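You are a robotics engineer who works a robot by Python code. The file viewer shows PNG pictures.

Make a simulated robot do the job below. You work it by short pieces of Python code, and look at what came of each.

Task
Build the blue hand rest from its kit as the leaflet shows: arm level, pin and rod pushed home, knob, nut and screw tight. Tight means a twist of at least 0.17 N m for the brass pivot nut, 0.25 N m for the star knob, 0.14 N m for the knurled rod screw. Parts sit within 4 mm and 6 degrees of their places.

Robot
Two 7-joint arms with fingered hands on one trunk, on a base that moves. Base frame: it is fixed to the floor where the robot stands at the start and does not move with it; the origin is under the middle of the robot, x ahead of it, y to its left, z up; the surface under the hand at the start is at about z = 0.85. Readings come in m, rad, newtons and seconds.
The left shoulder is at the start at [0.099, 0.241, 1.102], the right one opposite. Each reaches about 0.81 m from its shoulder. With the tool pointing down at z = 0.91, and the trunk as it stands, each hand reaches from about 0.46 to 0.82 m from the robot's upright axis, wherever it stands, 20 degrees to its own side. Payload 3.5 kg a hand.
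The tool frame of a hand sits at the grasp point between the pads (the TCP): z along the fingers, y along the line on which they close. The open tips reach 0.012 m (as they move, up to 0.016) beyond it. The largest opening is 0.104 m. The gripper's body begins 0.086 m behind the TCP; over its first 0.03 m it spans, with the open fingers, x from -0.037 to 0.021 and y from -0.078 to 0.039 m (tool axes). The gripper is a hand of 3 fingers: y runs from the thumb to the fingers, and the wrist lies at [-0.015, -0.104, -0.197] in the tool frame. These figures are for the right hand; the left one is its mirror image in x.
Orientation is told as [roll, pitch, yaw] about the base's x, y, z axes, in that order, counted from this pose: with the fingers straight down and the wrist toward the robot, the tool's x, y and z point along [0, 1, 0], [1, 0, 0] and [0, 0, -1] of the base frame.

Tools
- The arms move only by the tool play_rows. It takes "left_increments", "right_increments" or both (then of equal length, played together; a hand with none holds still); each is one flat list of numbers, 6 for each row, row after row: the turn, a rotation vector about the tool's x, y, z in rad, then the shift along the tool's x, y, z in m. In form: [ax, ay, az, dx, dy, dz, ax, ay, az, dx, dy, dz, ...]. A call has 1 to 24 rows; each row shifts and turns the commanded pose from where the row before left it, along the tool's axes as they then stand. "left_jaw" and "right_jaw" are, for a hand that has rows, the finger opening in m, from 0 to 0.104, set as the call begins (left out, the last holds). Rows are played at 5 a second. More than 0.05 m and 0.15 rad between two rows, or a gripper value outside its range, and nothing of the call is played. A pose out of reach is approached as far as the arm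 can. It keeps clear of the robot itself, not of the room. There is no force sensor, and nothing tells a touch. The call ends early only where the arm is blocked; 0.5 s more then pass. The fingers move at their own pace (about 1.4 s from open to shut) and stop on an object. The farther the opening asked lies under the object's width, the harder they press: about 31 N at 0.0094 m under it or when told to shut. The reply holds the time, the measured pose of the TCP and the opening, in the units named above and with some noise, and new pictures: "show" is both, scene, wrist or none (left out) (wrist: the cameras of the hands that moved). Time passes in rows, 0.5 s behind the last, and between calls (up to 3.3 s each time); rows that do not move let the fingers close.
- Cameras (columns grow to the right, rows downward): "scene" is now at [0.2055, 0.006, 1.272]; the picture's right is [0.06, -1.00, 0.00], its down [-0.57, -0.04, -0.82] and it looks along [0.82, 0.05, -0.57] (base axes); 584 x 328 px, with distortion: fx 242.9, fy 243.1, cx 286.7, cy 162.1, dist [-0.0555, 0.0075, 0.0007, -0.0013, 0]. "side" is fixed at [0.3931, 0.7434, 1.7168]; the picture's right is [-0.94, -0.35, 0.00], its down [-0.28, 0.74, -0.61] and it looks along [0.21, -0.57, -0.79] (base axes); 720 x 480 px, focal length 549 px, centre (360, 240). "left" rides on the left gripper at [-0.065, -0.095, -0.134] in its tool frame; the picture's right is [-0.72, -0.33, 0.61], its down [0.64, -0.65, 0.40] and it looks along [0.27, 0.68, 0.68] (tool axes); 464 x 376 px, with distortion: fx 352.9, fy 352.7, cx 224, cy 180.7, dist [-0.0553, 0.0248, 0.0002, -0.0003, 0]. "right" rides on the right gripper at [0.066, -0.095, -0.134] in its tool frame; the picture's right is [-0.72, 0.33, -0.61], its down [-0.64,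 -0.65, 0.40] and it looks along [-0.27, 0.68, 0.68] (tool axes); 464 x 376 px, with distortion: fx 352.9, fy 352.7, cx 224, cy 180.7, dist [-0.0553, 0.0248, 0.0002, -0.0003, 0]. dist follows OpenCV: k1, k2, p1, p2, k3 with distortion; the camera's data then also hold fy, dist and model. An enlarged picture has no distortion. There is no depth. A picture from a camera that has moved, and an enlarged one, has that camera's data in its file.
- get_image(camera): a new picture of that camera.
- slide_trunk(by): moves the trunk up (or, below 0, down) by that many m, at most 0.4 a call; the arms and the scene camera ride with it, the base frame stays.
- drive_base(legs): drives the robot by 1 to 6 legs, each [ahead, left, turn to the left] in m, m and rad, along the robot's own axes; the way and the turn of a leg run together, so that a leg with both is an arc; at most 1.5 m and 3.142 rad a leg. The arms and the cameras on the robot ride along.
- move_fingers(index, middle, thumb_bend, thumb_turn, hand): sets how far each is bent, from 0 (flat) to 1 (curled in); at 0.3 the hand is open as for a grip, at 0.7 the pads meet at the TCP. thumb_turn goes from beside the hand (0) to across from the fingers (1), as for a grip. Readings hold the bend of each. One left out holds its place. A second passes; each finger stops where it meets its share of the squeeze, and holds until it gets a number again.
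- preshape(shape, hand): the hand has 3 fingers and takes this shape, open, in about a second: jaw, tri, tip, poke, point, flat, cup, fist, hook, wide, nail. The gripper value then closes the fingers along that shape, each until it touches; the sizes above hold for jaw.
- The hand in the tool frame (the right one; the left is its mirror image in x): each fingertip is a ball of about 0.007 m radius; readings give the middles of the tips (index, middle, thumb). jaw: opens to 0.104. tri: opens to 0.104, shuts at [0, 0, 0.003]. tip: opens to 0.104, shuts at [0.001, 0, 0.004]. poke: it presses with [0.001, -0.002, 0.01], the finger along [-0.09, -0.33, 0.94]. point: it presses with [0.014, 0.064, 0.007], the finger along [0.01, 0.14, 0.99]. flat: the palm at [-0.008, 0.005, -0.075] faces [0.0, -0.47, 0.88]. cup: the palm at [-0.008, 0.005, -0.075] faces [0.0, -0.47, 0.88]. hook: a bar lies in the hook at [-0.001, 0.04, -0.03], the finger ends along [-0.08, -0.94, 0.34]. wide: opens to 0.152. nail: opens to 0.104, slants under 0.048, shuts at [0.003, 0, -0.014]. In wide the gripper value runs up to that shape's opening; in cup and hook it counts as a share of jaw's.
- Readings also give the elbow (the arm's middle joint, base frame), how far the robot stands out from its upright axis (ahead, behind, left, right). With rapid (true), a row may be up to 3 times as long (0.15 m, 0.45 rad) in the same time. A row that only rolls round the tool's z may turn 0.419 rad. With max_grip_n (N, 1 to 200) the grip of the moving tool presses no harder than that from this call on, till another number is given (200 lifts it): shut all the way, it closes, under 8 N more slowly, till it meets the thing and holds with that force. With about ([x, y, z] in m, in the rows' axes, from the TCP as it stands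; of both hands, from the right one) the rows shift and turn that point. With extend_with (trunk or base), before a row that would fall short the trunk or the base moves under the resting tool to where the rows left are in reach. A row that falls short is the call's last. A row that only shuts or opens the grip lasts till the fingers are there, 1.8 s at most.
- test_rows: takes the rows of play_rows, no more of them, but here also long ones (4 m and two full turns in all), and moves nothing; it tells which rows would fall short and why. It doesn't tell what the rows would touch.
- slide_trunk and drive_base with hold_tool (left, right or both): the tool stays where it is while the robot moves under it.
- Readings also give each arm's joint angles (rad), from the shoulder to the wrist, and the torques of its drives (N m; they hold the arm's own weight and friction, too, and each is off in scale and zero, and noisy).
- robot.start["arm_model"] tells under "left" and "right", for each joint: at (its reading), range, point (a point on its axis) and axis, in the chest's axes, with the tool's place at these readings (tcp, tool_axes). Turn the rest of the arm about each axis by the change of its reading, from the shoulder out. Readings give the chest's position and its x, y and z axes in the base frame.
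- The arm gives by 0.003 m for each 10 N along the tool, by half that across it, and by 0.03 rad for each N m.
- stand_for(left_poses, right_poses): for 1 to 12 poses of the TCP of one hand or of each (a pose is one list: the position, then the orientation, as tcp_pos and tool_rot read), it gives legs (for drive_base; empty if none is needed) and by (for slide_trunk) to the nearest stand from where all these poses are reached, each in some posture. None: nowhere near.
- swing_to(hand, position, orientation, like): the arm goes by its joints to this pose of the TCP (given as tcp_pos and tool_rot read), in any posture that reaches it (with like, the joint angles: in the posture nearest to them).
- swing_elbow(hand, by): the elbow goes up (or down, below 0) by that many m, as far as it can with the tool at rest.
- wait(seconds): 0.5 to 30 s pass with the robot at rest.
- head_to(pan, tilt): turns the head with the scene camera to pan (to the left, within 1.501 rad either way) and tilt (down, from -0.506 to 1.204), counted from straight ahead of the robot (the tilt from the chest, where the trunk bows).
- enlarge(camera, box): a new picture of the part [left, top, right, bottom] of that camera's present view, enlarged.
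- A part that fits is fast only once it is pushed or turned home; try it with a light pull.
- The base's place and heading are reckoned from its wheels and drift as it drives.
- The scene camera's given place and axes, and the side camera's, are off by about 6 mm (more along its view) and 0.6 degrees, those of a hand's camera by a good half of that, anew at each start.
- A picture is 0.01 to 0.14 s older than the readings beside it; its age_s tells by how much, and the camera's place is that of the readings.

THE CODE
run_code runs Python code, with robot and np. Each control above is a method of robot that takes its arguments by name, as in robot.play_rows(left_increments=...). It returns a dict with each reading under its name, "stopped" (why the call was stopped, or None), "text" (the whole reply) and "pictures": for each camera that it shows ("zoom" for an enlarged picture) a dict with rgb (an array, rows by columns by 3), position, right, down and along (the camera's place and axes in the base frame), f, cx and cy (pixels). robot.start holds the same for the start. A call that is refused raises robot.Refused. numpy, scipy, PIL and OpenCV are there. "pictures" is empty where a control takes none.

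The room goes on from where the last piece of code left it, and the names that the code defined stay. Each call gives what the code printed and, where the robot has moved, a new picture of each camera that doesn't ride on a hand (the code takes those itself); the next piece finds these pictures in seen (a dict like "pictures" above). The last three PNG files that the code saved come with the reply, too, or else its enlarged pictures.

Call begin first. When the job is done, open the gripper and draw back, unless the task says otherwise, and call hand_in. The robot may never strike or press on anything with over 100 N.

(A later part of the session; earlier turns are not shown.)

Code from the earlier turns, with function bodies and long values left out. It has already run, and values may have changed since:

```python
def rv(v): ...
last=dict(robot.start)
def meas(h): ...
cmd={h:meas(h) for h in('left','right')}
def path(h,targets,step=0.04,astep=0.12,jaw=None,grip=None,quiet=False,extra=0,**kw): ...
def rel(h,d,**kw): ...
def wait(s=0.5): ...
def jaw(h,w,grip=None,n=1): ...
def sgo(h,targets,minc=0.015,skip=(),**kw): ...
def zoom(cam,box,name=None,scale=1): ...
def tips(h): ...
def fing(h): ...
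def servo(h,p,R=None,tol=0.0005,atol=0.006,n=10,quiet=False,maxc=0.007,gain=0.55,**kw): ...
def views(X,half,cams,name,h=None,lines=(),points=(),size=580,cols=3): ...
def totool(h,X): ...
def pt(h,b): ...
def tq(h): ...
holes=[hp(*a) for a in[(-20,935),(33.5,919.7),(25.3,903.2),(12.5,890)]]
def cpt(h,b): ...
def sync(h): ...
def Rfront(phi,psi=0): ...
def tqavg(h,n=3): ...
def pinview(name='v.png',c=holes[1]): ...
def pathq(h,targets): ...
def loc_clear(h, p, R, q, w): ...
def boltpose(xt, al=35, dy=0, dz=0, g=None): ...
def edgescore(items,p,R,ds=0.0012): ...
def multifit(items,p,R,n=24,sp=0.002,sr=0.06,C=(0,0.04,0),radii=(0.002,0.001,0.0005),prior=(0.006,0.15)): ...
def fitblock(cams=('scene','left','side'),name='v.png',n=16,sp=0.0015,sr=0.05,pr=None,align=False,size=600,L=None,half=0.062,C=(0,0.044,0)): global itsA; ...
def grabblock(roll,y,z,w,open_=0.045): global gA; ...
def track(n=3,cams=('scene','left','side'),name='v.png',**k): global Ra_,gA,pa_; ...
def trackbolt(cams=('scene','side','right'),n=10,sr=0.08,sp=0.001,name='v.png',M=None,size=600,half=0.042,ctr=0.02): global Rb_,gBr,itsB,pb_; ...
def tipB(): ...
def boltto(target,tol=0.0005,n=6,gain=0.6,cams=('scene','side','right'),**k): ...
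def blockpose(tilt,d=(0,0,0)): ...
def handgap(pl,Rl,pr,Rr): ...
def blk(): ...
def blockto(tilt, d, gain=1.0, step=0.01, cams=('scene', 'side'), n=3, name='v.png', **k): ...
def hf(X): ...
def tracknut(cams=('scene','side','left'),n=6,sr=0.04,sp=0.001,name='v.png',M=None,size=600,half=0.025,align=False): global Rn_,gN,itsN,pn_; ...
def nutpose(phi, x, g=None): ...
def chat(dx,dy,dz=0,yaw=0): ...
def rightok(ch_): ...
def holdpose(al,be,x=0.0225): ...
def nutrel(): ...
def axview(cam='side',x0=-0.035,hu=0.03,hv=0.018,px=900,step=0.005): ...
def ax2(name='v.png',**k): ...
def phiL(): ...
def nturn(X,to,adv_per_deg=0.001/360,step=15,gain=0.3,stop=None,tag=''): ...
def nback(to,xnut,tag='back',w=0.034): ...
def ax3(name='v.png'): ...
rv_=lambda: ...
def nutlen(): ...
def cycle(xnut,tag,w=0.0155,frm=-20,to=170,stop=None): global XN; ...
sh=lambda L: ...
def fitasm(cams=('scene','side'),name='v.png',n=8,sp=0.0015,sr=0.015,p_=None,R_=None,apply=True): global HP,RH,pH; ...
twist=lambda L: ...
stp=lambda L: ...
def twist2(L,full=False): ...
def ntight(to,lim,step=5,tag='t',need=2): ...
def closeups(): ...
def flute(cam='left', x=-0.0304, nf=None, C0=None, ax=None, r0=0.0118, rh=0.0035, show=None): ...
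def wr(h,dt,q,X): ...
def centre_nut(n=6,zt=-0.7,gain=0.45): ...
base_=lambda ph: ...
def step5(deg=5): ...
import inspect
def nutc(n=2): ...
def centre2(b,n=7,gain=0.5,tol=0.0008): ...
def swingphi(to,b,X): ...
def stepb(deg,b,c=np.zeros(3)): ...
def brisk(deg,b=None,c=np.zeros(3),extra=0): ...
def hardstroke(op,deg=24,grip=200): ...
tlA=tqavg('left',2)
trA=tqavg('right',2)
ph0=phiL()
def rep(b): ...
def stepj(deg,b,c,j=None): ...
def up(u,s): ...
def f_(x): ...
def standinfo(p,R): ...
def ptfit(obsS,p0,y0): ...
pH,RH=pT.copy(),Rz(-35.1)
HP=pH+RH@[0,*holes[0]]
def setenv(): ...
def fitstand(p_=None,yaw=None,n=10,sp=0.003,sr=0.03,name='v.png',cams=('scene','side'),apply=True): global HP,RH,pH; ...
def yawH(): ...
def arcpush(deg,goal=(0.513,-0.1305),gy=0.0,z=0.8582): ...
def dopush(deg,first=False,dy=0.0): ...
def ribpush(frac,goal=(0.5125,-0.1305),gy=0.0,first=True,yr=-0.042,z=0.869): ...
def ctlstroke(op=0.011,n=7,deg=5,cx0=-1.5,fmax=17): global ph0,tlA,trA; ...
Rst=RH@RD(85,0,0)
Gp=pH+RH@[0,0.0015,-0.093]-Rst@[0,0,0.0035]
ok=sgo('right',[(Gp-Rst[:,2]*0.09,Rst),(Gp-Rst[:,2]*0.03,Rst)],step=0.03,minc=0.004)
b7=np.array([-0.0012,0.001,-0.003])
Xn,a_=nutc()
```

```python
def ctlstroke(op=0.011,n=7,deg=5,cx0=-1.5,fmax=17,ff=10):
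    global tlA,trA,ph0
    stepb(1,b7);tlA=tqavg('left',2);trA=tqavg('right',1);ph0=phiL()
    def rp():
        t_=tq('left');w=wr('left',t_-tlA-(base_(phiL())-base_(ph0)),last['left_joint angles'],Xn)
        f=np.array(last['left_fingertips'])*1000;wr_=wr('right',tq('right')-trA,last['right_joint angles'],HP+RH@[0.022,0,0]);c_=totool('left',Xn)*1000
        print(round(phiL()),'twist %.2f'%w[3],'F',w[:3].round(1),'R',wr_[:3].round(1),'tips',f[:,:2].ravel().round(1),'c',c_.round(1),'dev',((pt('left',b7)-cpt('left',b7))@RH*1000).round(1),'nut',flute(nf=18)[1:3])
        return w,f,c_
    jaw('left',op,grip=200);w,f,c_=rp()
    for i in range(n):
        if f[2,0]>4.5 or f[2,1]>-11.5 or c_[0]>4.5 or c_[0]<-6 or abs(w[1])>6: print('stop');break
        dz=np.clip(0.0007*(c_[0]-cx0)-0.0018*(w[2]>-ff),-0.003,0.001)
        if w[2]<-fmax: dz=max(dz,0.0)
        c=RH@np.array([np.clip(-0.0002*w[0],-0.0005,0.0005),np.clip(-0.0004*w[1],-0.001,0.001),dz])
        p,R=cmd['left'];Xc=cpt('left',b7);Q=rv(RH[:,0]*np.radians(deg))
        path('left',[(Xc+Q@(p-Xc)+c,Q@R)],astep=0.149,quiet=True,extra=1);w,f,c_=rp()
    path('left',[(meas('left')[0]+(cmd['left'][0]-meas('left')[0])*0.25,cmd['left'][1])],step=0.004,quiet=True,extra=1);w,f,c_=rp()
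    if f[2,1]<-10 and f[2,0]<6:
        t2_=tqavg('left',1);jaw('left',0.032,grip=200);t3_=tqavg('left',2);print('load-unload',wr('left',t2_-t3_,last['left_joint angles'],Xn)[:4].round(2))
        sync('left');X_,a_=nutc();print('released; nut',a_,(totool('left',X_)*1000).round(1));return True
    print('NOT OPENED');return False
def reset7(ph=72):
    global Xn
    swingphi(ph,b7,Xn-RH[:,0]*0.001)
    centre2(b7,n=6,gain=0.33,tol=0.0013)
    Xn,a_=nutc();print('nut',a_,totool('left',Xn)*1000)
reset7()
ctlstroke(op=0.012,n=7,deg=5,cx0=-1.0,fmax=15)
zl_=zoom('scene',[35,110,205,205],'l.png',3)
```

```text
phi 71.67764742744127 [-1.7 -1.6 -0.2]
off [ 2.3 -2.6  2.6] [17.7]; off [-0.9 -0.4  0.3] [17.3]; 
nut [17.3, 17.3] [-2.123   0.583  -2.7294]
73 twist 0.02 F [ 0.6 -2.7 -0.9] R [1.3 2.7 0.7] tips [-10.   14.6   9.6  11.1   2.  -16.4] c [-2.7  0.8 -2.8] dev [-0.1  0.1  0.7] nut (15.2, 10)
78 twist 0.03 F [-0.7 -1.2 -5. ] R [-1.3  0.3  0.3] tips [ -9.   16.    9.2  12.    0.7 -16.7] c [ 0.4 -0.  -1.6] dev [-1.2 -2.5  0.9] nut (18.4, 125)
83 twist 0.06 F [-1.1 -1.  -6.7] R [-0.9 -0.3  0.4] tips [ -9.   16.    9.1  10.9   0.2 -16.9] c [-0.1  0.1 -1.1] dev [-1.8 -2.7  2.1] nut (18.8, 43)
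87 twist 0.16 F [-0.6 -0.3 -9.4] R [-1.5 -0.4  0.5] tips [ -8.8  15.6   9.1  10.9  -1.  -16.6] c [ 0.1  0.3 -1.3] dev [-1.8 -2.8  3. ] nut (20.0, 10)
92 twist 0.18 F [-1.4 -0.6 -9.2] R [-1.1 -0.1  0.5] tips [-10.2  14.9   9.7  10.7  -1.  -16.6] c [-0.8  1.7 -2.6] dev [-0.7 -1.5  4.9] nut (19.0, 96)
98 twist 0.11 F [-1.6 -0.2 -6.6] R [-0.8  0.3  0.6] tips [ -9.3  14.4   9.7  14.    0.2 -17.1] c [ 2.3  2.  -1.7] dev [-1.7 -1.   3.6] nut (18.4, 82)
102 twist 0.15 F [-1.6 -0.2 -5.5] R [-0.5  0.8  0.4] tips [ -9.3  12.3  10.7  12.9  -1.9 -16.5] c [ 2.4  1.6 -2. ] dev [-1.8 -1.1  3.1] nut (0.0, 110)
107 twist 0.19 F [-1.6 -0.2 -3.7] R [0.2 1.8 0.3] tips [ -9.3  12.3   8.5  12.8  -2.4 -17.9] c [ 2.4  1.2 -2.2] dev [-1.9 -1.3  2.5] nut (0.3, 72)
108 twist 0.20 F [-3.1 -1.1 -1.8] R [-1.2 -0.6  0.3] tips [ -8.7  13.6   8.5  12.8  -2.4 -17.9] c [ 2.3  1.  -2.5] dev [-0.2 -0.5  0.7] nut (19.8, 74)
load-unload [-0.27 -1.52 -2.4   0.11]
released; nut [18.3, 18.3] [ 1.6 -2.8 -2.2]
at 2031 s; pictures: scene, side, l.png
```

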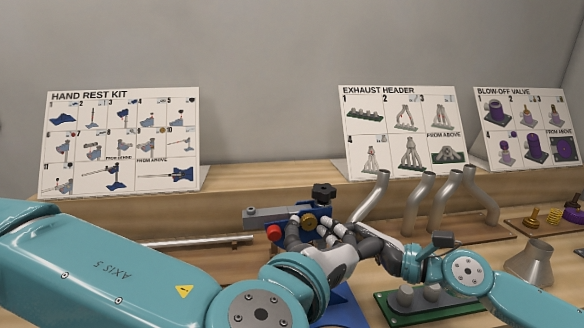

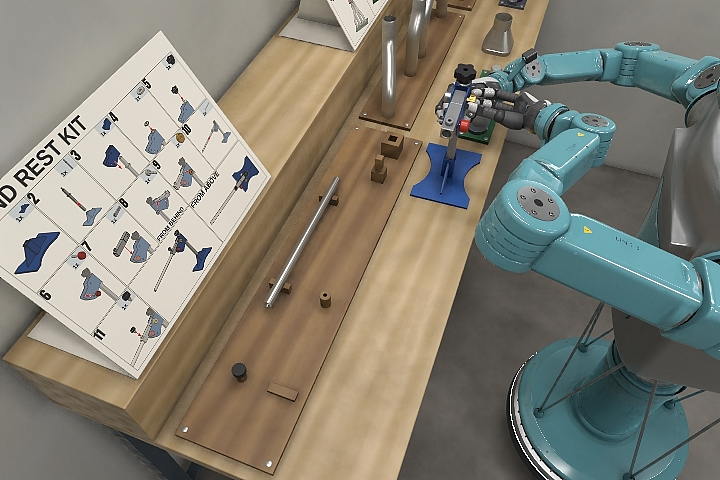

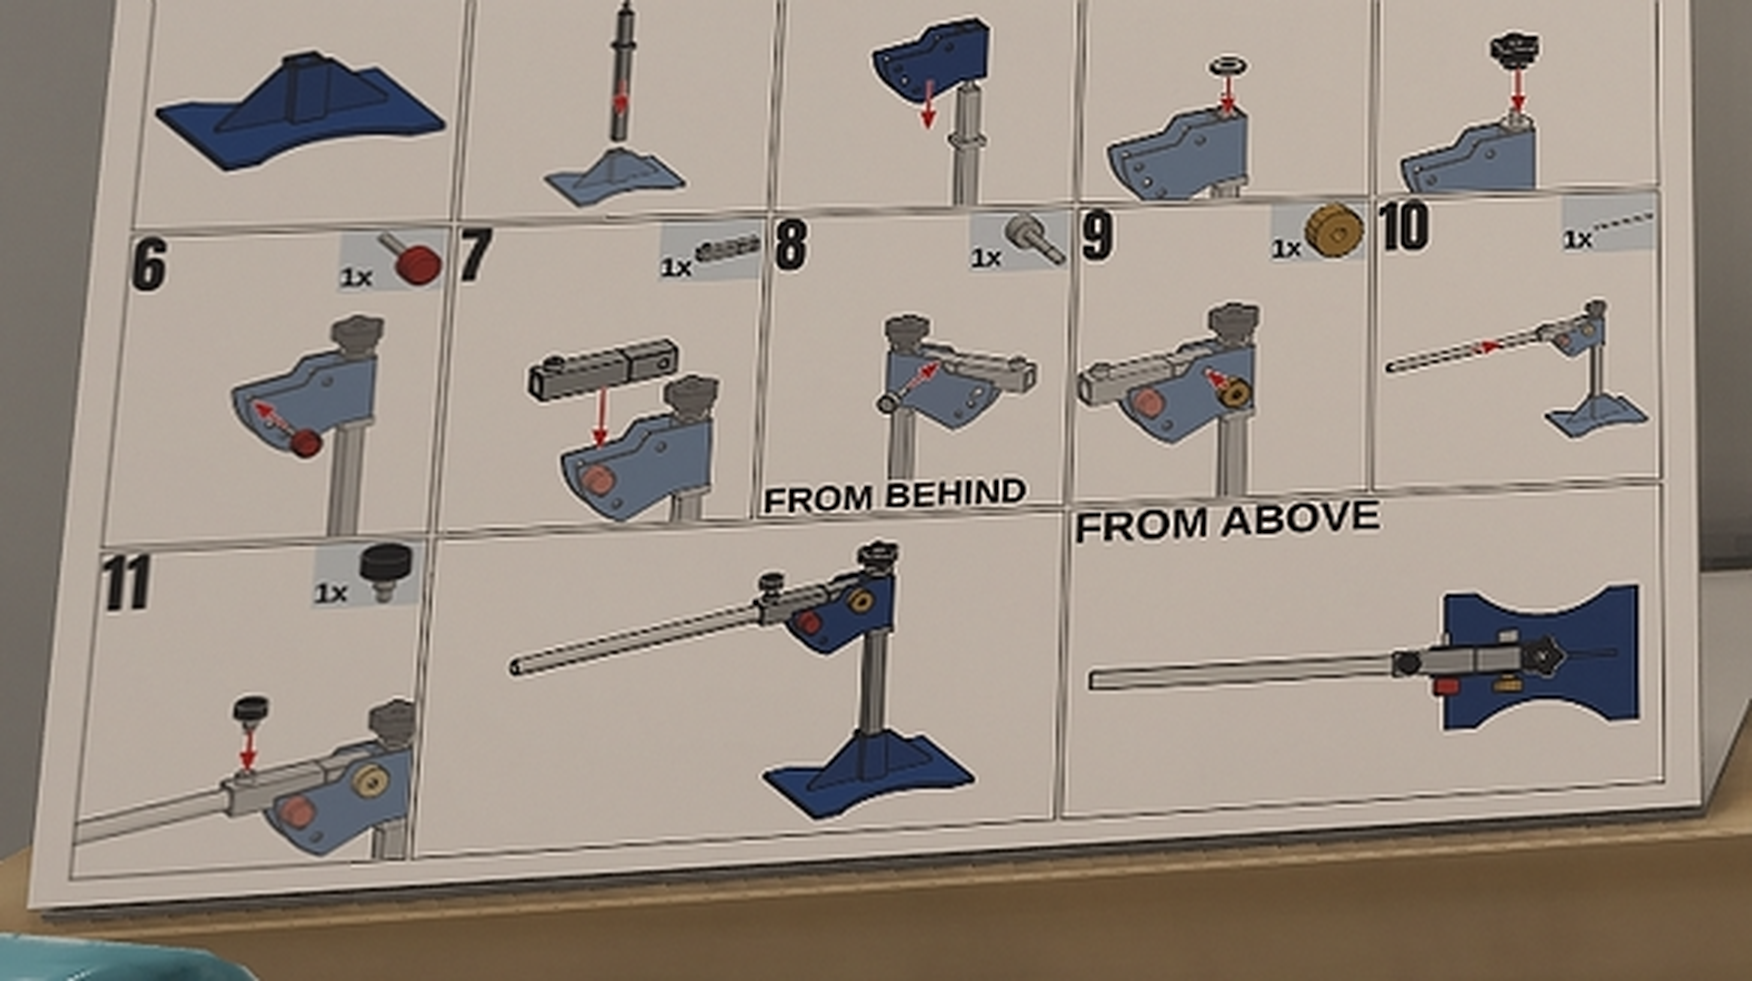

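```python
b7=np.array([-0.0032,0.001,-0.003])
reset7(76)
def wedgestroke(op=0.011,n=6,deg=4,F=18):
    global tlA,trA,ph0
    stepb(1,b7);tlA=tqavg('left',2);trA=tqavg('right',1);ph0=phiL()
    def rp():
        t_=tq('left');w=wr('left',t_-tlA-(base_(phiL())-base_(ph0)),last['left_joint angles'],Xn)
        f=np.array(last['left_fingertips'])*1000;wr_=wr('right',tq('right')-trA,last['right_joint angles'],HP+RH@[0.022,0,0]);c_=totool('left',Xn)*1000
        print(round(phiL()),'twist %.2f'%w[3],'F',w[:3].round(1),'R',wr_[:3].round(1),'tips',f[:,:2].ravel().round(1),'c',c_.round(1),'dev',((pt('left',b7)-cpt('left',b7))@RH*1000).round(1),'nut',flute(nf=18)[1:3])
        return w,f,c_
    jaw('left',op,grip=200);w,f,c_=rp()
    for i in range(n):
        if f[2,0]>4.5 or f[2,1]>-11.5 or c_[0]>3 or c_[0]<-6.5 or abs(w[1])>6 or abs(w[0])>6: print('stop');break
        dz=np.clip(-(F+w[2])/1700,-0.004,0.001)
        c=RH@np.array([np.clip(-0.0002*w[0],-0.0005,0.0005),np.clip(-0.0004*w[1],-0.001,0.001),dz])
        p,R=cmd['left'];Xc=Xn;Q=rv(RH[:,0]*np.radians(deg));Xc=cpt('left',b7)
        path('left',[(Xc+Q@(p-Xc)+c,Q@R)],astep=0.149,quiet=True,extra=0);w,f,c_=rp()
    path('left',[(meas('left')[0]+(cmd['left'][0]-meas('left')[0])*0.25,cmd['left'][1])],step=0.004,quiet=True,extra=0);w,f,c_=rp()
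    if f[2,1]<-10 and f[2,0]<6:
        jaw('left',0.032,grip=200)
        sync('left');X_,a_=nutc();print('released; nut',a_,(totool('left',X_)*1000).round(1));return True
    print('NOT OPENED');return False
wedgestroke()
Z=views(HP+RH@[-0.02,0,0],0.035,['scene','side','left'],'a.png',h='left')
```

```text
phi 75.63145723951526 [ 1.2  2.  -1.7]
off [ 2.6  2.2 -0.2] [18.6]; off [-0.3  0.4  1. ] [18.6]; 
nut [18.6, 18.6] [-3.4897  1.4076 -1.9953]
77 twist -0.05 F [ 0.5 -3.2 -1.9] R [1.1 2.6 0.7] tips [ -9.5  18.9   8.7   8.8   1.  -12.9] c [-4.4  1.9 -1.2] dev [-0.7  1.9  0.8] nut (1.7, 65)
81 twist 0.09 F [ 1.7 -2.2 -7. ] R [1.2 2.8 0.6] tips [ -9.5  18.9  10.1   8.7  -0.2 -13.6] c [-3.9  2.  -0.9] dev [-0.9  0.9  4.4] nut (19.5, 112)
84 twist 0.10 F [  0.9  -2.8 -13.5] R [-2.7 -0.5  0.5] tips [ -9.5  18.9  10.1   8.7  -0.8 -13.8] c [-2.4  3.3 -0.7] dev [-0.8  1.1  6.8] nut (0.6, 90)
88 twist 0.08 F [ -0.2  -0.4 -18. ] R [-1.1  1.   1. ] tips [ -7.7  17.5  10.1   8.7  -0.8 -13.8] c [-2.8  2.8  0.1] dev [-1.4 -0.3  9.9] nut (14.9, 16)
92 twist 0.08 F [ -0.   -0.6 -18.7] R [-1.  0.  1.] tips [ -9.1  19.2  10.5   8.1  -0.8 -13.8] c [-3.4  3.8  0.9] dev [-2.2  0.5 10.8] nut (0.1, 32)
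96 twist 0.12 F [ -0.2  -0.7 -18. ] R [-2.6 -1.6  1.1] tips [ -7.9  19.5  10.5   8.1  -2.  -13.5] c [-3.6  3.6  0.9] dev [-2.3  0.1 10.7] nut (2.4, 110)
100 twist 0.13 F [ -0.6   0.5 -17.9] R [-0.9 -0.3  1.6] tips [ -7.9  19.5   9.9   6.8  -2.  -13.5] c [-3.2  3.7  0.5] dev [-1.9 -0.1 10.5] nut (0.6, 64)
100 twist 0.09 F [-2.9  2.2 -7. ] R [ 1.2 -0.7  1.7] tips [ -8.4  18.4   9.9   6.8   0.  -13.3] c [-4.4  3.2 -0. ] dev [ 0.1 -0.8  3.8] nut (1.2, 58)
released; nut [0.5, 0.5] [-0.5  3.4  1.6]
at 2044 s; pictures: scene, side, a.png
```

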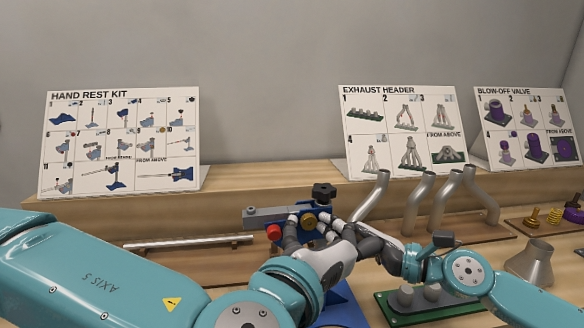

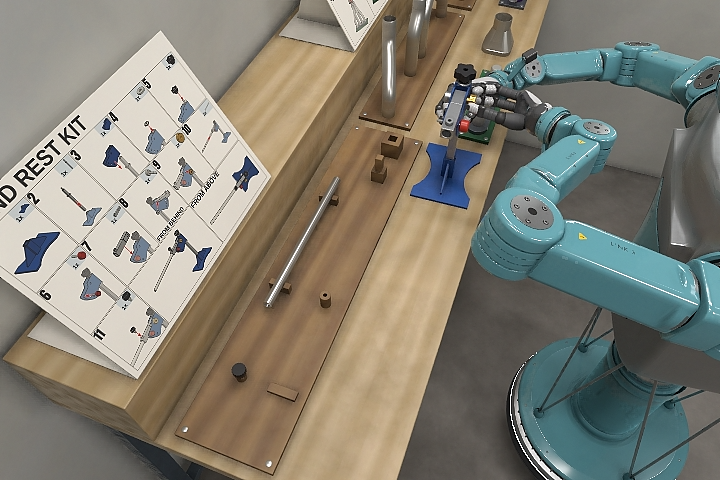

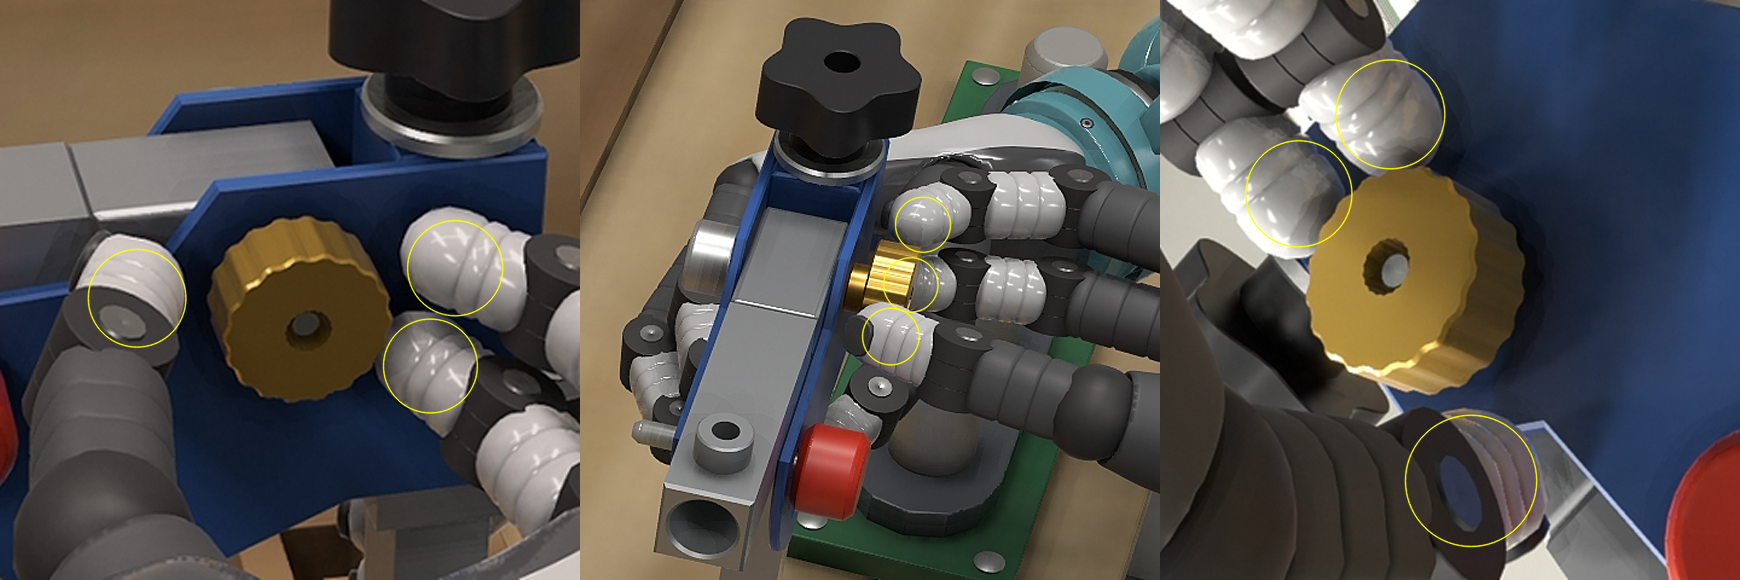

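```python
def wedgestroke(op=0.011,n=6,deg=4,F=18):
    global tlA,trA,ph0
    stepb(1,b7);tlA=tqavg('left',2);trA=tqavg('right',1);ph0=phiL()
    def rp():
        t_=tq('left');w=wr('left',t_-tlA-(base_(phiL())-base_(ph0)),last['left_joint angles'],Xn)
        f=np.array(last['left_fingertips'])*1000;wr_=wr('right',tq('right')-trA,last['right_joint angles'],HP+RH@[0.022,0,0]);c_=totool('left',Xn)*1000
        print(round(phiL()),'twist %.2f'%w[3],'F',w[:3].round(1),'R',wr_[:3].round(1),'tips',f[:,:2].ravel().round(1),'c',c_.round(1),'dev',((pt('left',b7)-cpt('left',b7))@RH*1000).round(1),'nut',flute(nf=18)[1:3])
        return w,f,c_
    jaw('left',op,grip=200);w,f,c_=rp()
    for i in range(n):
        if f[2,0]>4.5 or f[2,1]>-11.5 or c_[0]>3.5 or c_[0]<-6.5 or abs(w[1])>6 or abs(w[0])>6: print('stop');break
        Ft=F if c_[0]<0 else F*0.55
        dz=np.clip(-(Ft+w[2])/1700,-0.004,0.003)
        c=RH@np.array([np.clip(0.0003*(c_[2]+2.5),-0.0004,0.0006)*(w[0]<2.5),np.clip(-0.0004*w[1],-0.001,0.001),dz])
        p,R=cmd['left'];Q=rv(RH[:,0]*np.radians(deg));Xc=cpt('left',b7)
        path('left',[(Xc+Q@(p-Xc)+c,Q@R)],astep=0.149,quiet=True,extra=0);w,f,c_=rp()
    path('left',[(meas('left')[0]+(cmd['left'][0]-meas('left')[0])*0.25,cmd['left'][1])],step=0.004,quiet=True,extra=0);w,f,c_=rp()
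    if f[2,1]<-10 and f[2,0]<6:
        jaw('left',0.032,grip=200)
        sync('left');X_,a_=nutc();print('released; nut',a_,(totool('left',X_)*1000).round(1));return True
    print('NOT OPENED');return False
b7=np.array([-0.0018,0.001,-0.0032])
reset7(74)
wedgestroke(op=0.010,n=7,deg=5,F=17)
fing('right')
Z=views(HP+RH@[-0.02,0,0],0.035,['scene','side','left'],'a.png',h='left')
```

```text
phi 73.74070326617111 [1.7 0.6 0.7]
off [-0.2  0.1 -0.7] [0.3]; 
nut [0.3, 0.3] [-2.0283  1.1153 -3.8926]
75 twist -0.01 F [ 0.6 -0.9 -0.2] R [-3.6 -2.9 -0.9] tips [ -8.6  15.    9.1  11.6   2.  -16.4] c [-1.9  1.4 -4. ] dev [1.8 0.8 0.4] nut (2.1, 92)
79 twist -0.03 F [ 2.2 -1.7 -7.5] R [-2.1 -0.8 -1.9] tips [-10.   15.9  10.1  10.3   1.1 -15.8] c [-2.6  3.1 -2.5] dev [0.7 2.2 4.9] nut (1.8, 66)
84 twist 0.04 F [  1.    0.6 -12.3] R [-2.2 -1.3 -2.1] tips [ -8.   16.9   9.5  10.8   1.5 -16.4] c [-0.5  2.5 -1.7] dev [-0.1  0.7  7. ] nut (2.4, 98)
89 twist 0.11 F [ -0.2   1.7 -14.2] R [-0.3  0.7 -1.6] tips [ -8.   15.8   9.5  10.8   1.5 -16.4] c [ 0.9  2.2 -1.3] dev [-0.7  0.7  8.6] nut (2.5, 70)
94 twist 0.14 F [  0.7  -0.4 -10.5] R [-4.1 -2.5 -2. ] tips [ -8.8  16.3   9.8   9.6  -0.9 -17.3] c [ 0.4 -0.  -2.5] dev [ 0.1 -0.6  6.2] nut (0.5, 45)
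99 twist 0.15 F [ 0.1 -0.5 -9.3] R [-4.  -2.4 -2.1] tips [ -8.8  16.3   9.8   9.6  -0.9 -17.3] c [ 0.6 -0.1 -2.9] dev [ 0.5 -0.5  5.2] nut (2.9, 71)
104 twist 0.17 F [-1.6  2.8 -8.3] R [-1.1  0.1 -1.6] tips [ -8.8  16.3   9.8   9.6  -2.  -17.4] c [ 0.4 -0.1 -2.7] dev [ 0.5 -0.6  5.3] nut (3.6, 81)
109 twist 0.22 F [-1.7  1.5 -9.5] R [-2.5 -1.5 -1.6] tips [ -8.9  15.8   9.8   9.6  -2.  -17.4] c [ 0.1 -0.3 -1.6] dev [-0.6  0.3  6.1] nut (8.1, 100)
109 twist 0.15 F [-2.3  2.2 -3.6] R [ 0.6  0.5 -1.5] tips [-10.   15.5   9.1  10.7   5.9 -14.3] c [-1.  -1.  -1.5] dev [-0.3 -0.9  2.3] nut (9.0, 96)
released; nut [9.0, 9.0] [ 0.6  1.2 -2.4]
right w 0.0128 tips [  5.8  12.8   4.  -10.2  13.    3.    0.  -12.5   3.5] bend [0.66, 0.66, 0.65, 1.0]
at 2055 s; pictures: scene, side, a.png
```

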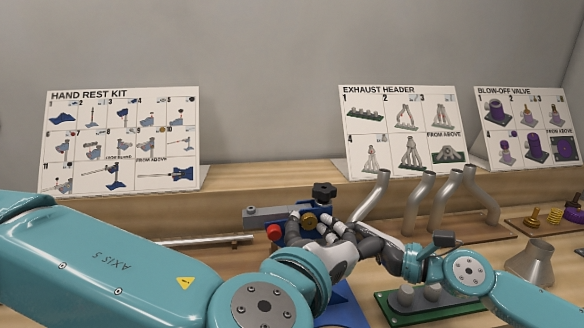

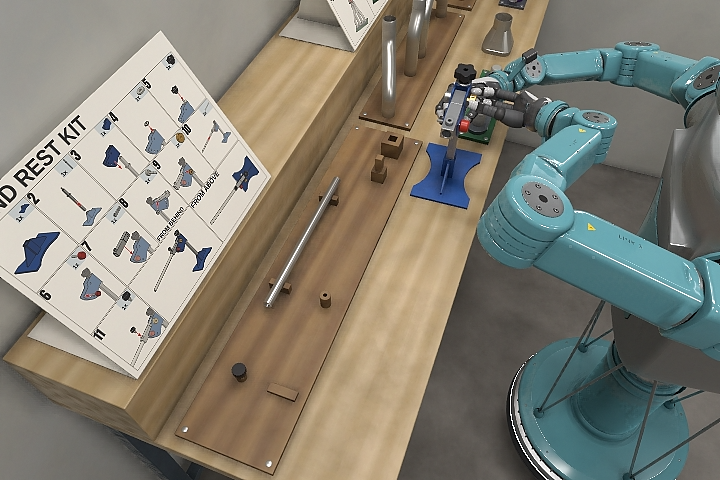

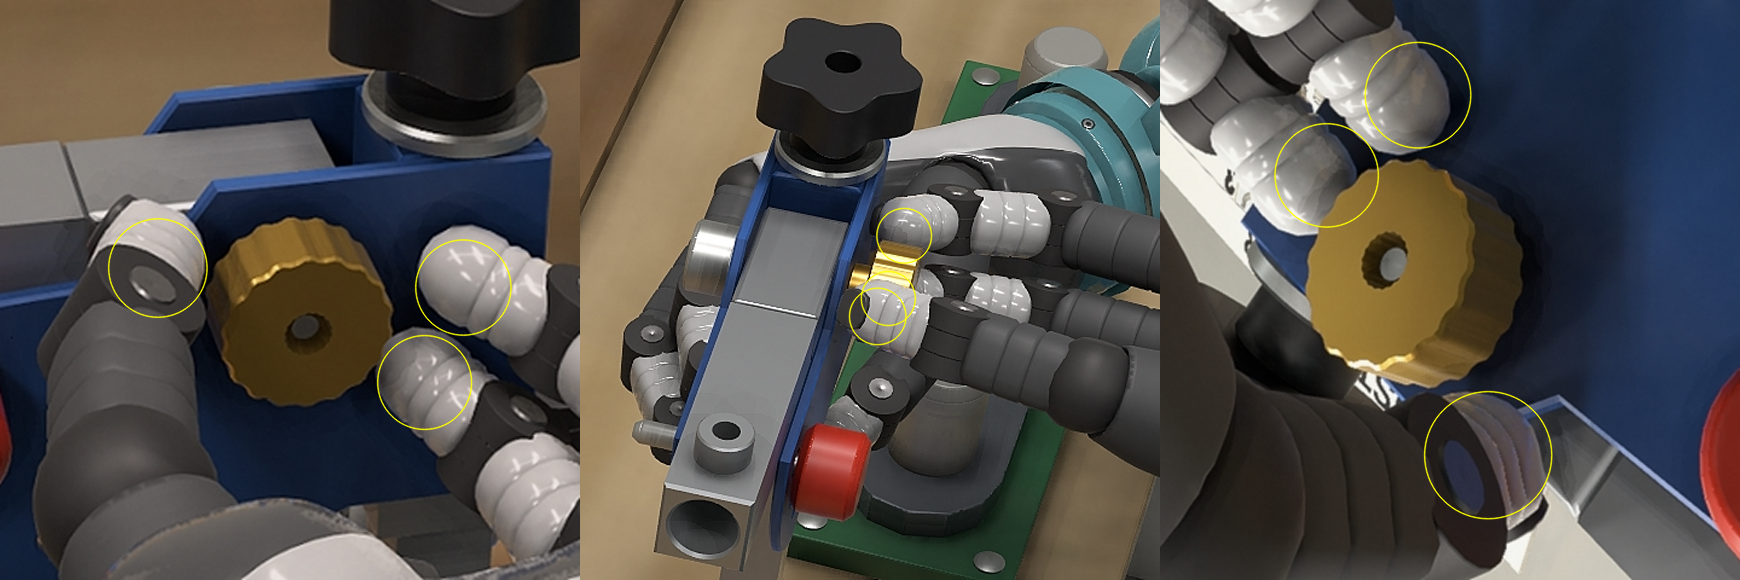

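```python
reset7(74)
wedgestroke(op=0.010,n=9,deg=5,F=16)
fing('right')
Z=views(HP+RH@[-0.02,0,0],0.035,['scene','side','left'],'a.png',h='left')
```

```text
phi 74.31365241521273 [0.1 0.9 1.1]
off [-2.  -0.3  0.9] [8.4]; off [ 0.6 -1.2 -0.2] [8.3]; off [ 0.5 -1.1 -0.1] [8.4]; 
nut [8.4, 8.4] [-1.3405 -0.0999 -3.2534]
75 twist 0.00 F [ 1.5 -3.1 -4.6] R [0.4 2.9 0.7] tips [-9.1 19.   9.   2.7  2.8 -9.9] c [-5.4  2.4 -2.4] dev [-0.   2.3  3.4] nut (11.3, 49)
stop
75 twist 0.04 F [ 3.2 -2.7 -2.3] R [0.8 3.3 0.6] tips [ -9.1  19.   10.4   9.    1.8 -10.3] c [-8.   1.8 -2.8] dev [0.4 0.7 3.4] nut (9.8, 92)
released; nut [8.6, 8.6] [-6.7  1.6 -4. ]
right w 0.0128 tips [  5.8  12.8   4.  -10.2  13.    3.    0.  -12.5   3.5] bend [0.66, 0.66, 0.65, 1.0]
at 2065 s; pictures: scene, side, a.png
```

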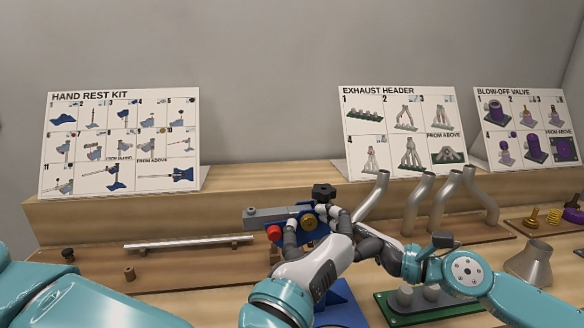

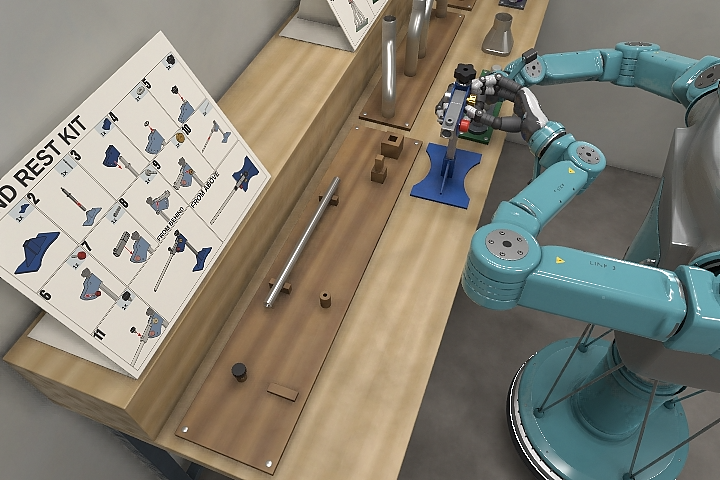

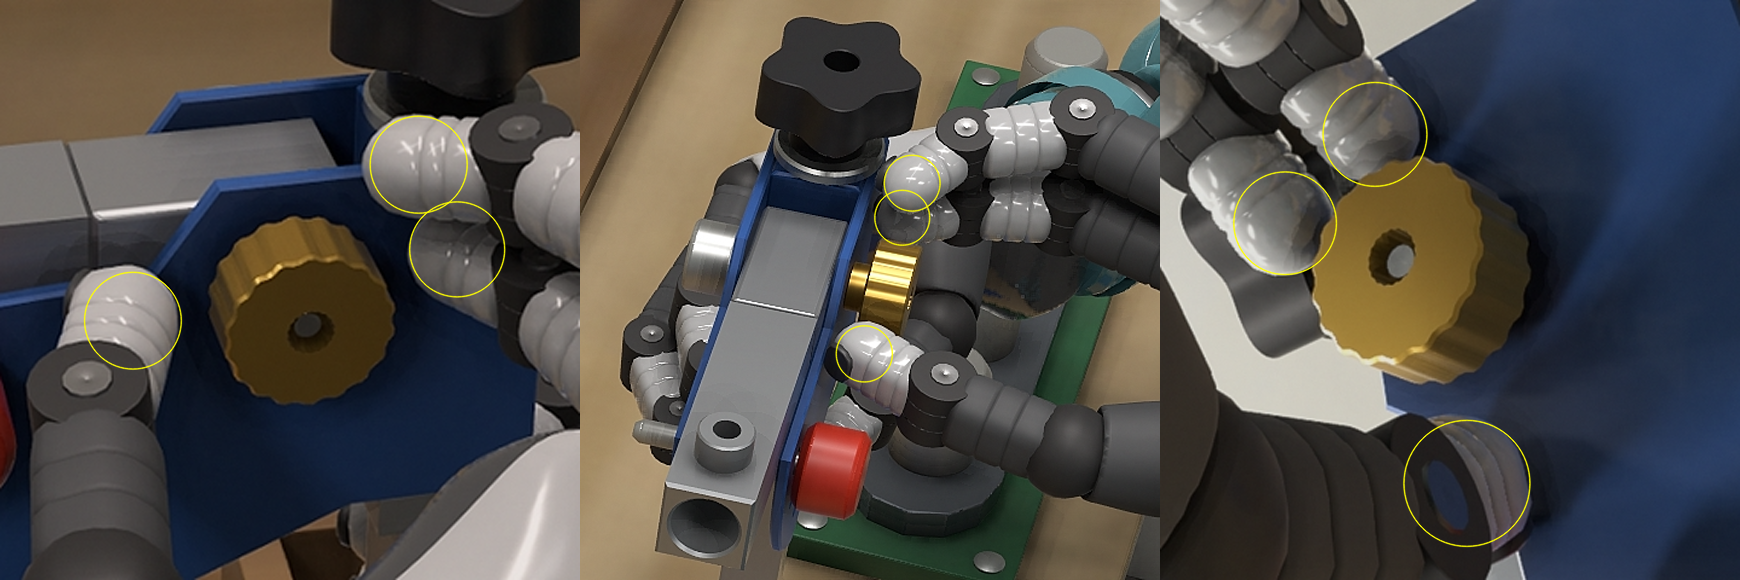

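```python
src=inspect.getsource(wedgestroke).replace("jaw('left',op,grip=200);w,f,c_=rp()","jaw('left',0.0145,grip=200);w,f,c_=rp()").replace("astep=0.149,quiet=True,extra=0);w,f,c_=rp()\n    path","astep=0.149,quiet=True,extra=0,jaw=op if i==1 else None);w,f,c_=rp()\n    path")
exec(src)
b7=np.array([-0.001,0.001,-0.0032])
reset7(74)
wedgestroke(op=0.010,n=9,deg=5,F=15)
fing('right')
Z=views(HP+RH@[-0.02,0,0],0.035,['scene','side','left'],'a.png',h='left')
```

```text
phi 73.85528936917572 [-0.5  1.  -1.8]
off [0.3 2.2 1.5] [8.8]; off [-1.6  1.   0.9] [8.9]; off [-2.6  0.1  1.3] [8.9]; off [0.5 0.7 0.4] [8.9]; 
nut [8.9, 8.9] [-0.4049  1.7521 -2.804 ]
75 twist 0.01 F [-0.5 -1.7  0.9] R [-1.8 -1.1  0.2] tips [ -8.5  16.6   8.9  13.5   0.4 -16.5] c [-0.2  2.  -3.3] dev [-0.1  1.9  0.6] nut (9.9, 105)
80 twist 0.08 F [ 0.1 -0.9 -4.3] R [-0.   0.3  0.2] tips [ -8.5  16.3   8.9  14.9  -0.3 -16. ] c [ 1.9  3.4 -2.7] dev [-0.4  2.3  2.3] nut (9.3, 90)
85 twist 0.12 F [-1.8  0.6 -7.5] R [-0.8 -1.8  0.3] tips [ -8.5  16.3   8.7  14.1  -1.2 -15.6] c [ 2.   2.3 -1.1] dev [-2.   1.1  4.8] nut (10.2, 105)
89 twist 0.18 F [-1.   0.6 -9.7] R [0.2 0.1 0.3] tips [ -8.5  16.3   8.7  14.1  -1.5 -15.8] c [ 2.1  1.8 -1.5] dev [-2.   1.1  5.2] nut (10.3, 80)
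94 twist 0.24 F [-0.4 -0.7 -7.9] R [-0.6 -0.2  0.4] tips [ -7.3  16.    8.7  14.1  -3.1 -16.1] c [ 1.7  0.8 -2.9] dev [-1.   0.6  4.8] nut (12.2, 116)
99 twist 0.16 F [-1.8 -0.5 -6.6] R [-1.  -0.7 -0. ] tips [ -8.6  14.4   8.7  14.1  -2.7 -15.2] c [ 2.9  1.3 -3.8] dev [0.1 1.3 3.9] nut (15.7, 107)
104 twist 0.20 F [-3.2  1.6 -8.7] R [-0.9 -0.8  0.2] tips [ -8.6  14.4   9.6  13.8   2.3 -16.4] c [ 2.9  1.5 -3.6] dev [0.3 1.6 5. ] nut (15.7, 87)
109 twist 0.15 F [-2.9  0.2 -6.1] R [-0.7 -2.   0.5] tips [ -8.6  14.1   9.2  15.1   2.6 -15.9] c [ 5.1 -0.1 -1.5] dev [-1.5  1.7  2.3] nut (15.9, 108)
stop
110 twist 0.07 F [-5.9  2.4 -3.5] R [ 0.2 -2.1  0.6] tips [ -8.6  14.1   9.2  15.1   1.7 -15.9] c [ 4.6  0.  -1. ] dev [-0.9  0.4  1.1] nut (16.1, 108)
released; nut [14.9, 14.9] [ 4.2  1.1 -1.2]
right w 0.0133 tips [  4.6  11.9   4.2 -11.1  12.1   2.7   0.5 -12.2   2.8] bend [0.67, 0.66, 0.65, 1.0]
at 2079 s; pictures: scene, side, a.png
```

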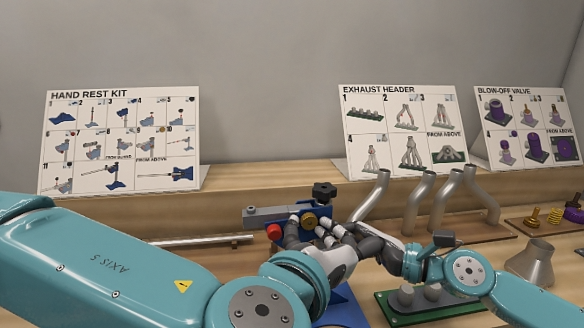

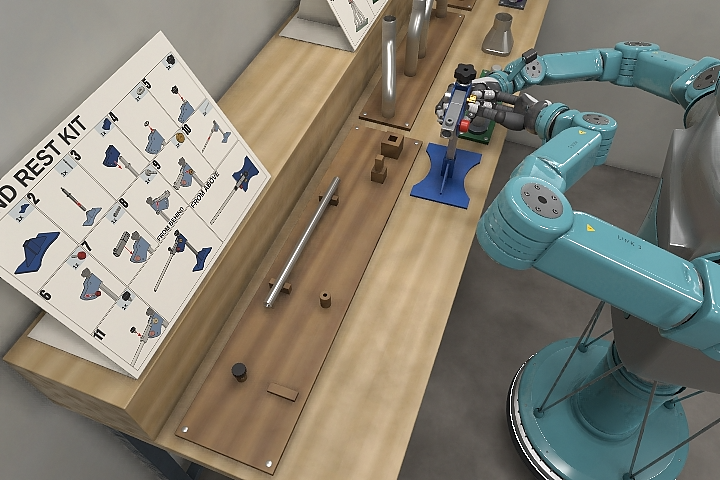

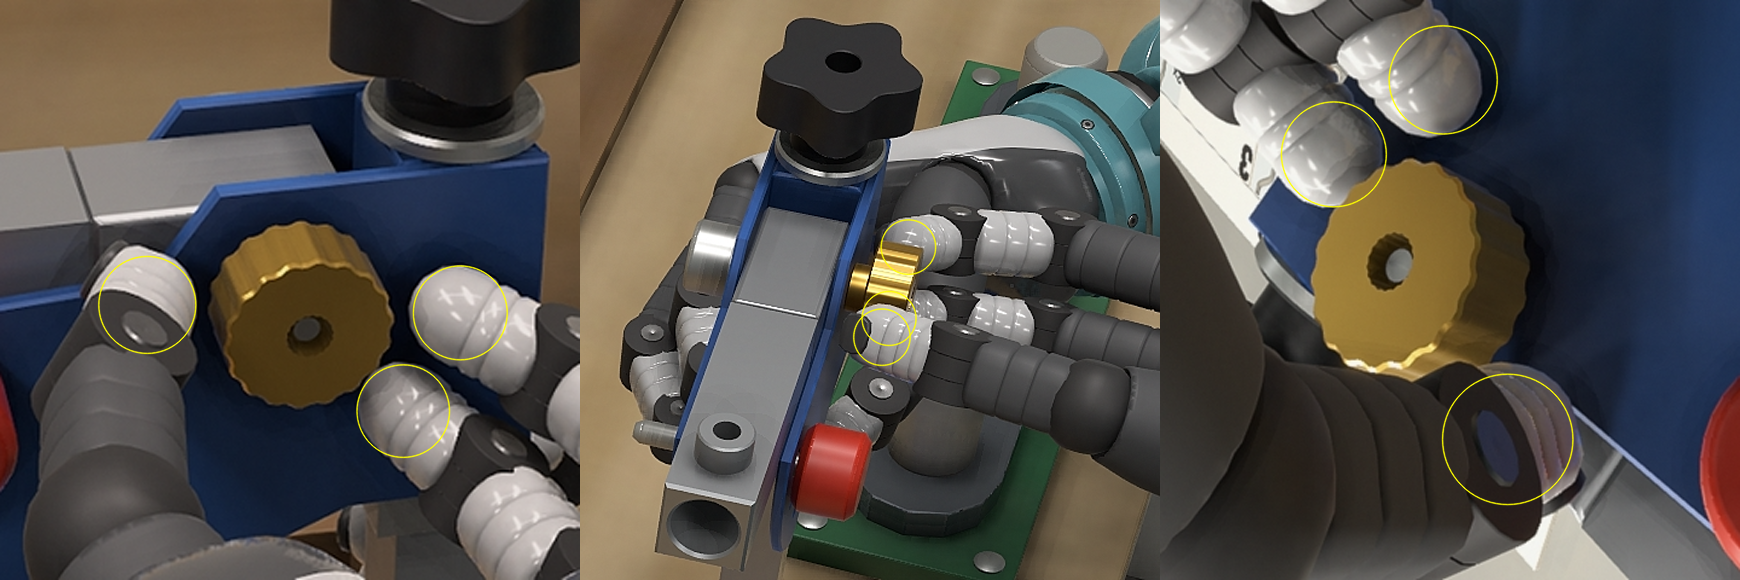

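```python
rel('left',-RH[:,0]*0.025,step=0.008,quiet=True)
fitasm(name=None,n=4);setenv()
jaw('left',0.0,grip=12);wait(0.5);fing('left');sync('left')
pinview('p.png')
```

```text
scores [639, 639, 473, 441]
head [ 0.5113 -0.1208  1.0954] [-0.42 -0.16  2.17] (692, 0.04)
left w 0.0 tips [-9.2  2.3  4.5  9.6  1.8  3.3  0.2 -3.7  2.3] bend [0.7, 0.71, 0.7, 1.0]
at 2083 s; pictures: scene, side, p.png
```

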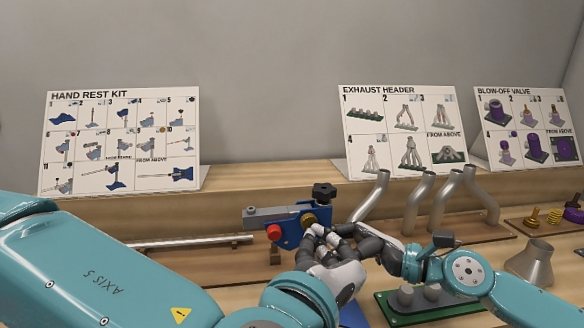

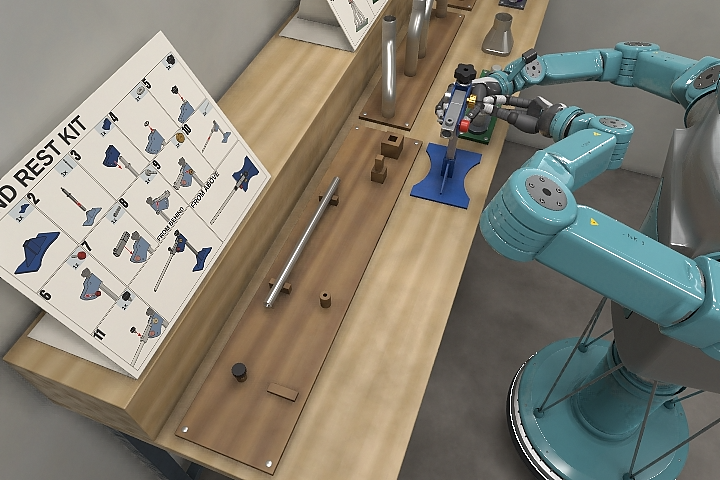

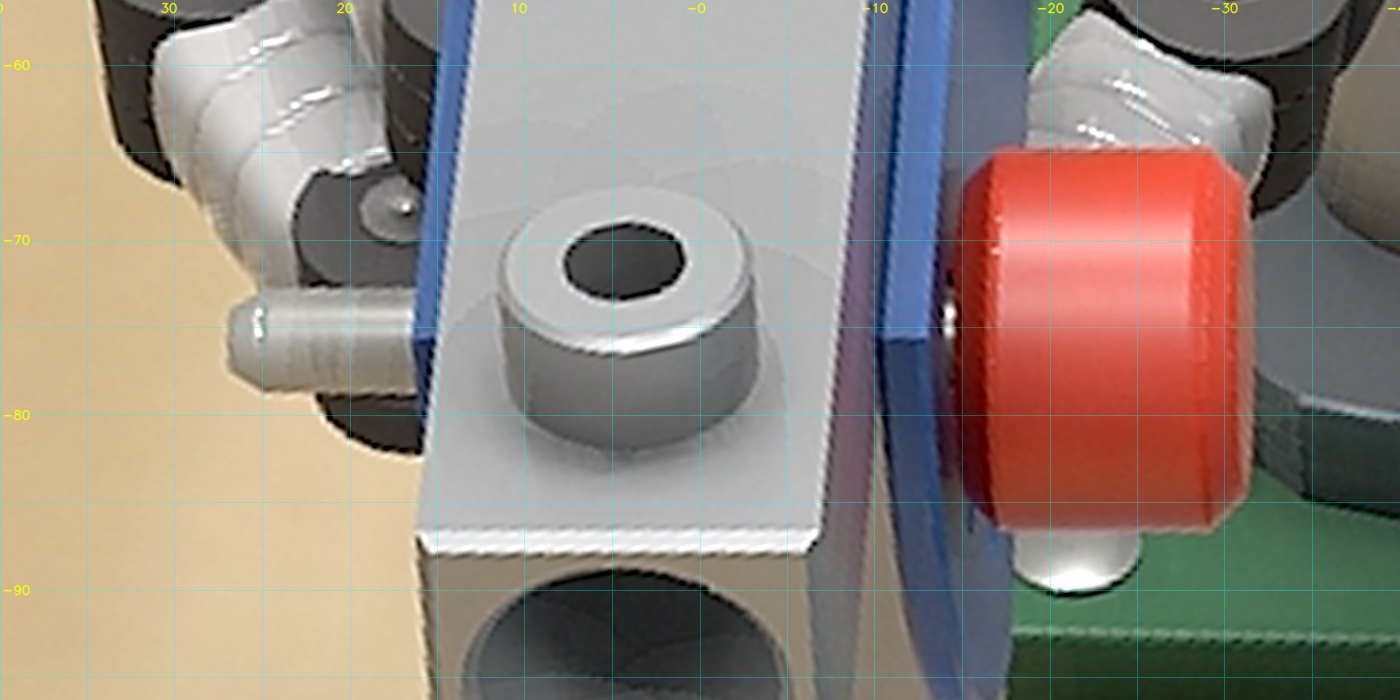

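```python
bF_=np.array([0.0,0.001,0.0035]);Xf=pH+RH@[-0.0318,*holes[1]]
Rt=RH@Rfront(90)
tg=[(Xf-RH[:,0]*0.024-Rt@bF_+RH@[0,-0.03,0.008],Rt),(Xf-RH[:,0]*0.02-Rt@bF_,Rt),(Xf-RH[:,0]*0.012-Rt@bF_,Rt)]
ok=sgo('left',tg,step=0.015,minc=-0.002)
if ok:
    servo('left',tg[-1][0],Rt,tol=0.001,n=3)
    tl0=tqavg('left',2)
    for i in range(12):
        rel('left',RH[:,0]*0.001,quiet=True,extra=1);w=wr('left',tq('left')-tl0,last['left_joint angles'],Xf)
        print(((pt('left',bF_)-Xf)@RH*1000).round(1),w[:3].round(1),end='; ')
        if w[0]>3.2: break
    pinview('p.png')
```

```text
left pos [ 0.4604 -0.0387  1.0661] rpy [ 90.1  -0.2 -87.8] err mm [-0.5 -0.3  0.6] deg [0.2 0.  0.1] w 0.0 q [ 1.94  0.34 -1.78  2.38 -0.05 -1.43  0.22]
left at [ 0.4604 -0.0387  1.0661] off mm [-0.5  -0.33  0.56] deg [0.25 0.03 0.05] cmd off [ 0. -0.  0.] n 0
[-12.3  -1.    1.5] [ 0.9 -0.7 -0.3]; [-10.3  -1.7   1.3] [ 0.6 -0.2 -0.1]; [-8.7 -0.6  0.7] [ 0.8 -0.5 -0.2]; [-7.7 -0.9 -0.5] [ 0.7 -0.2 -0. ]; [-7.9 -1.1  1. ] [0.1 0.5 0.1]; [-7.6 -0.7  1.3] [ 2.2 -0.7 -0.1]; [-4.7 -2.2 -0.3] [ 2.5 -0.  -0.1]; [-4.3 -1.8 -0.3] [4.  0.4 0.2];
at 2090 s; pictures: scene, side, p.png
```

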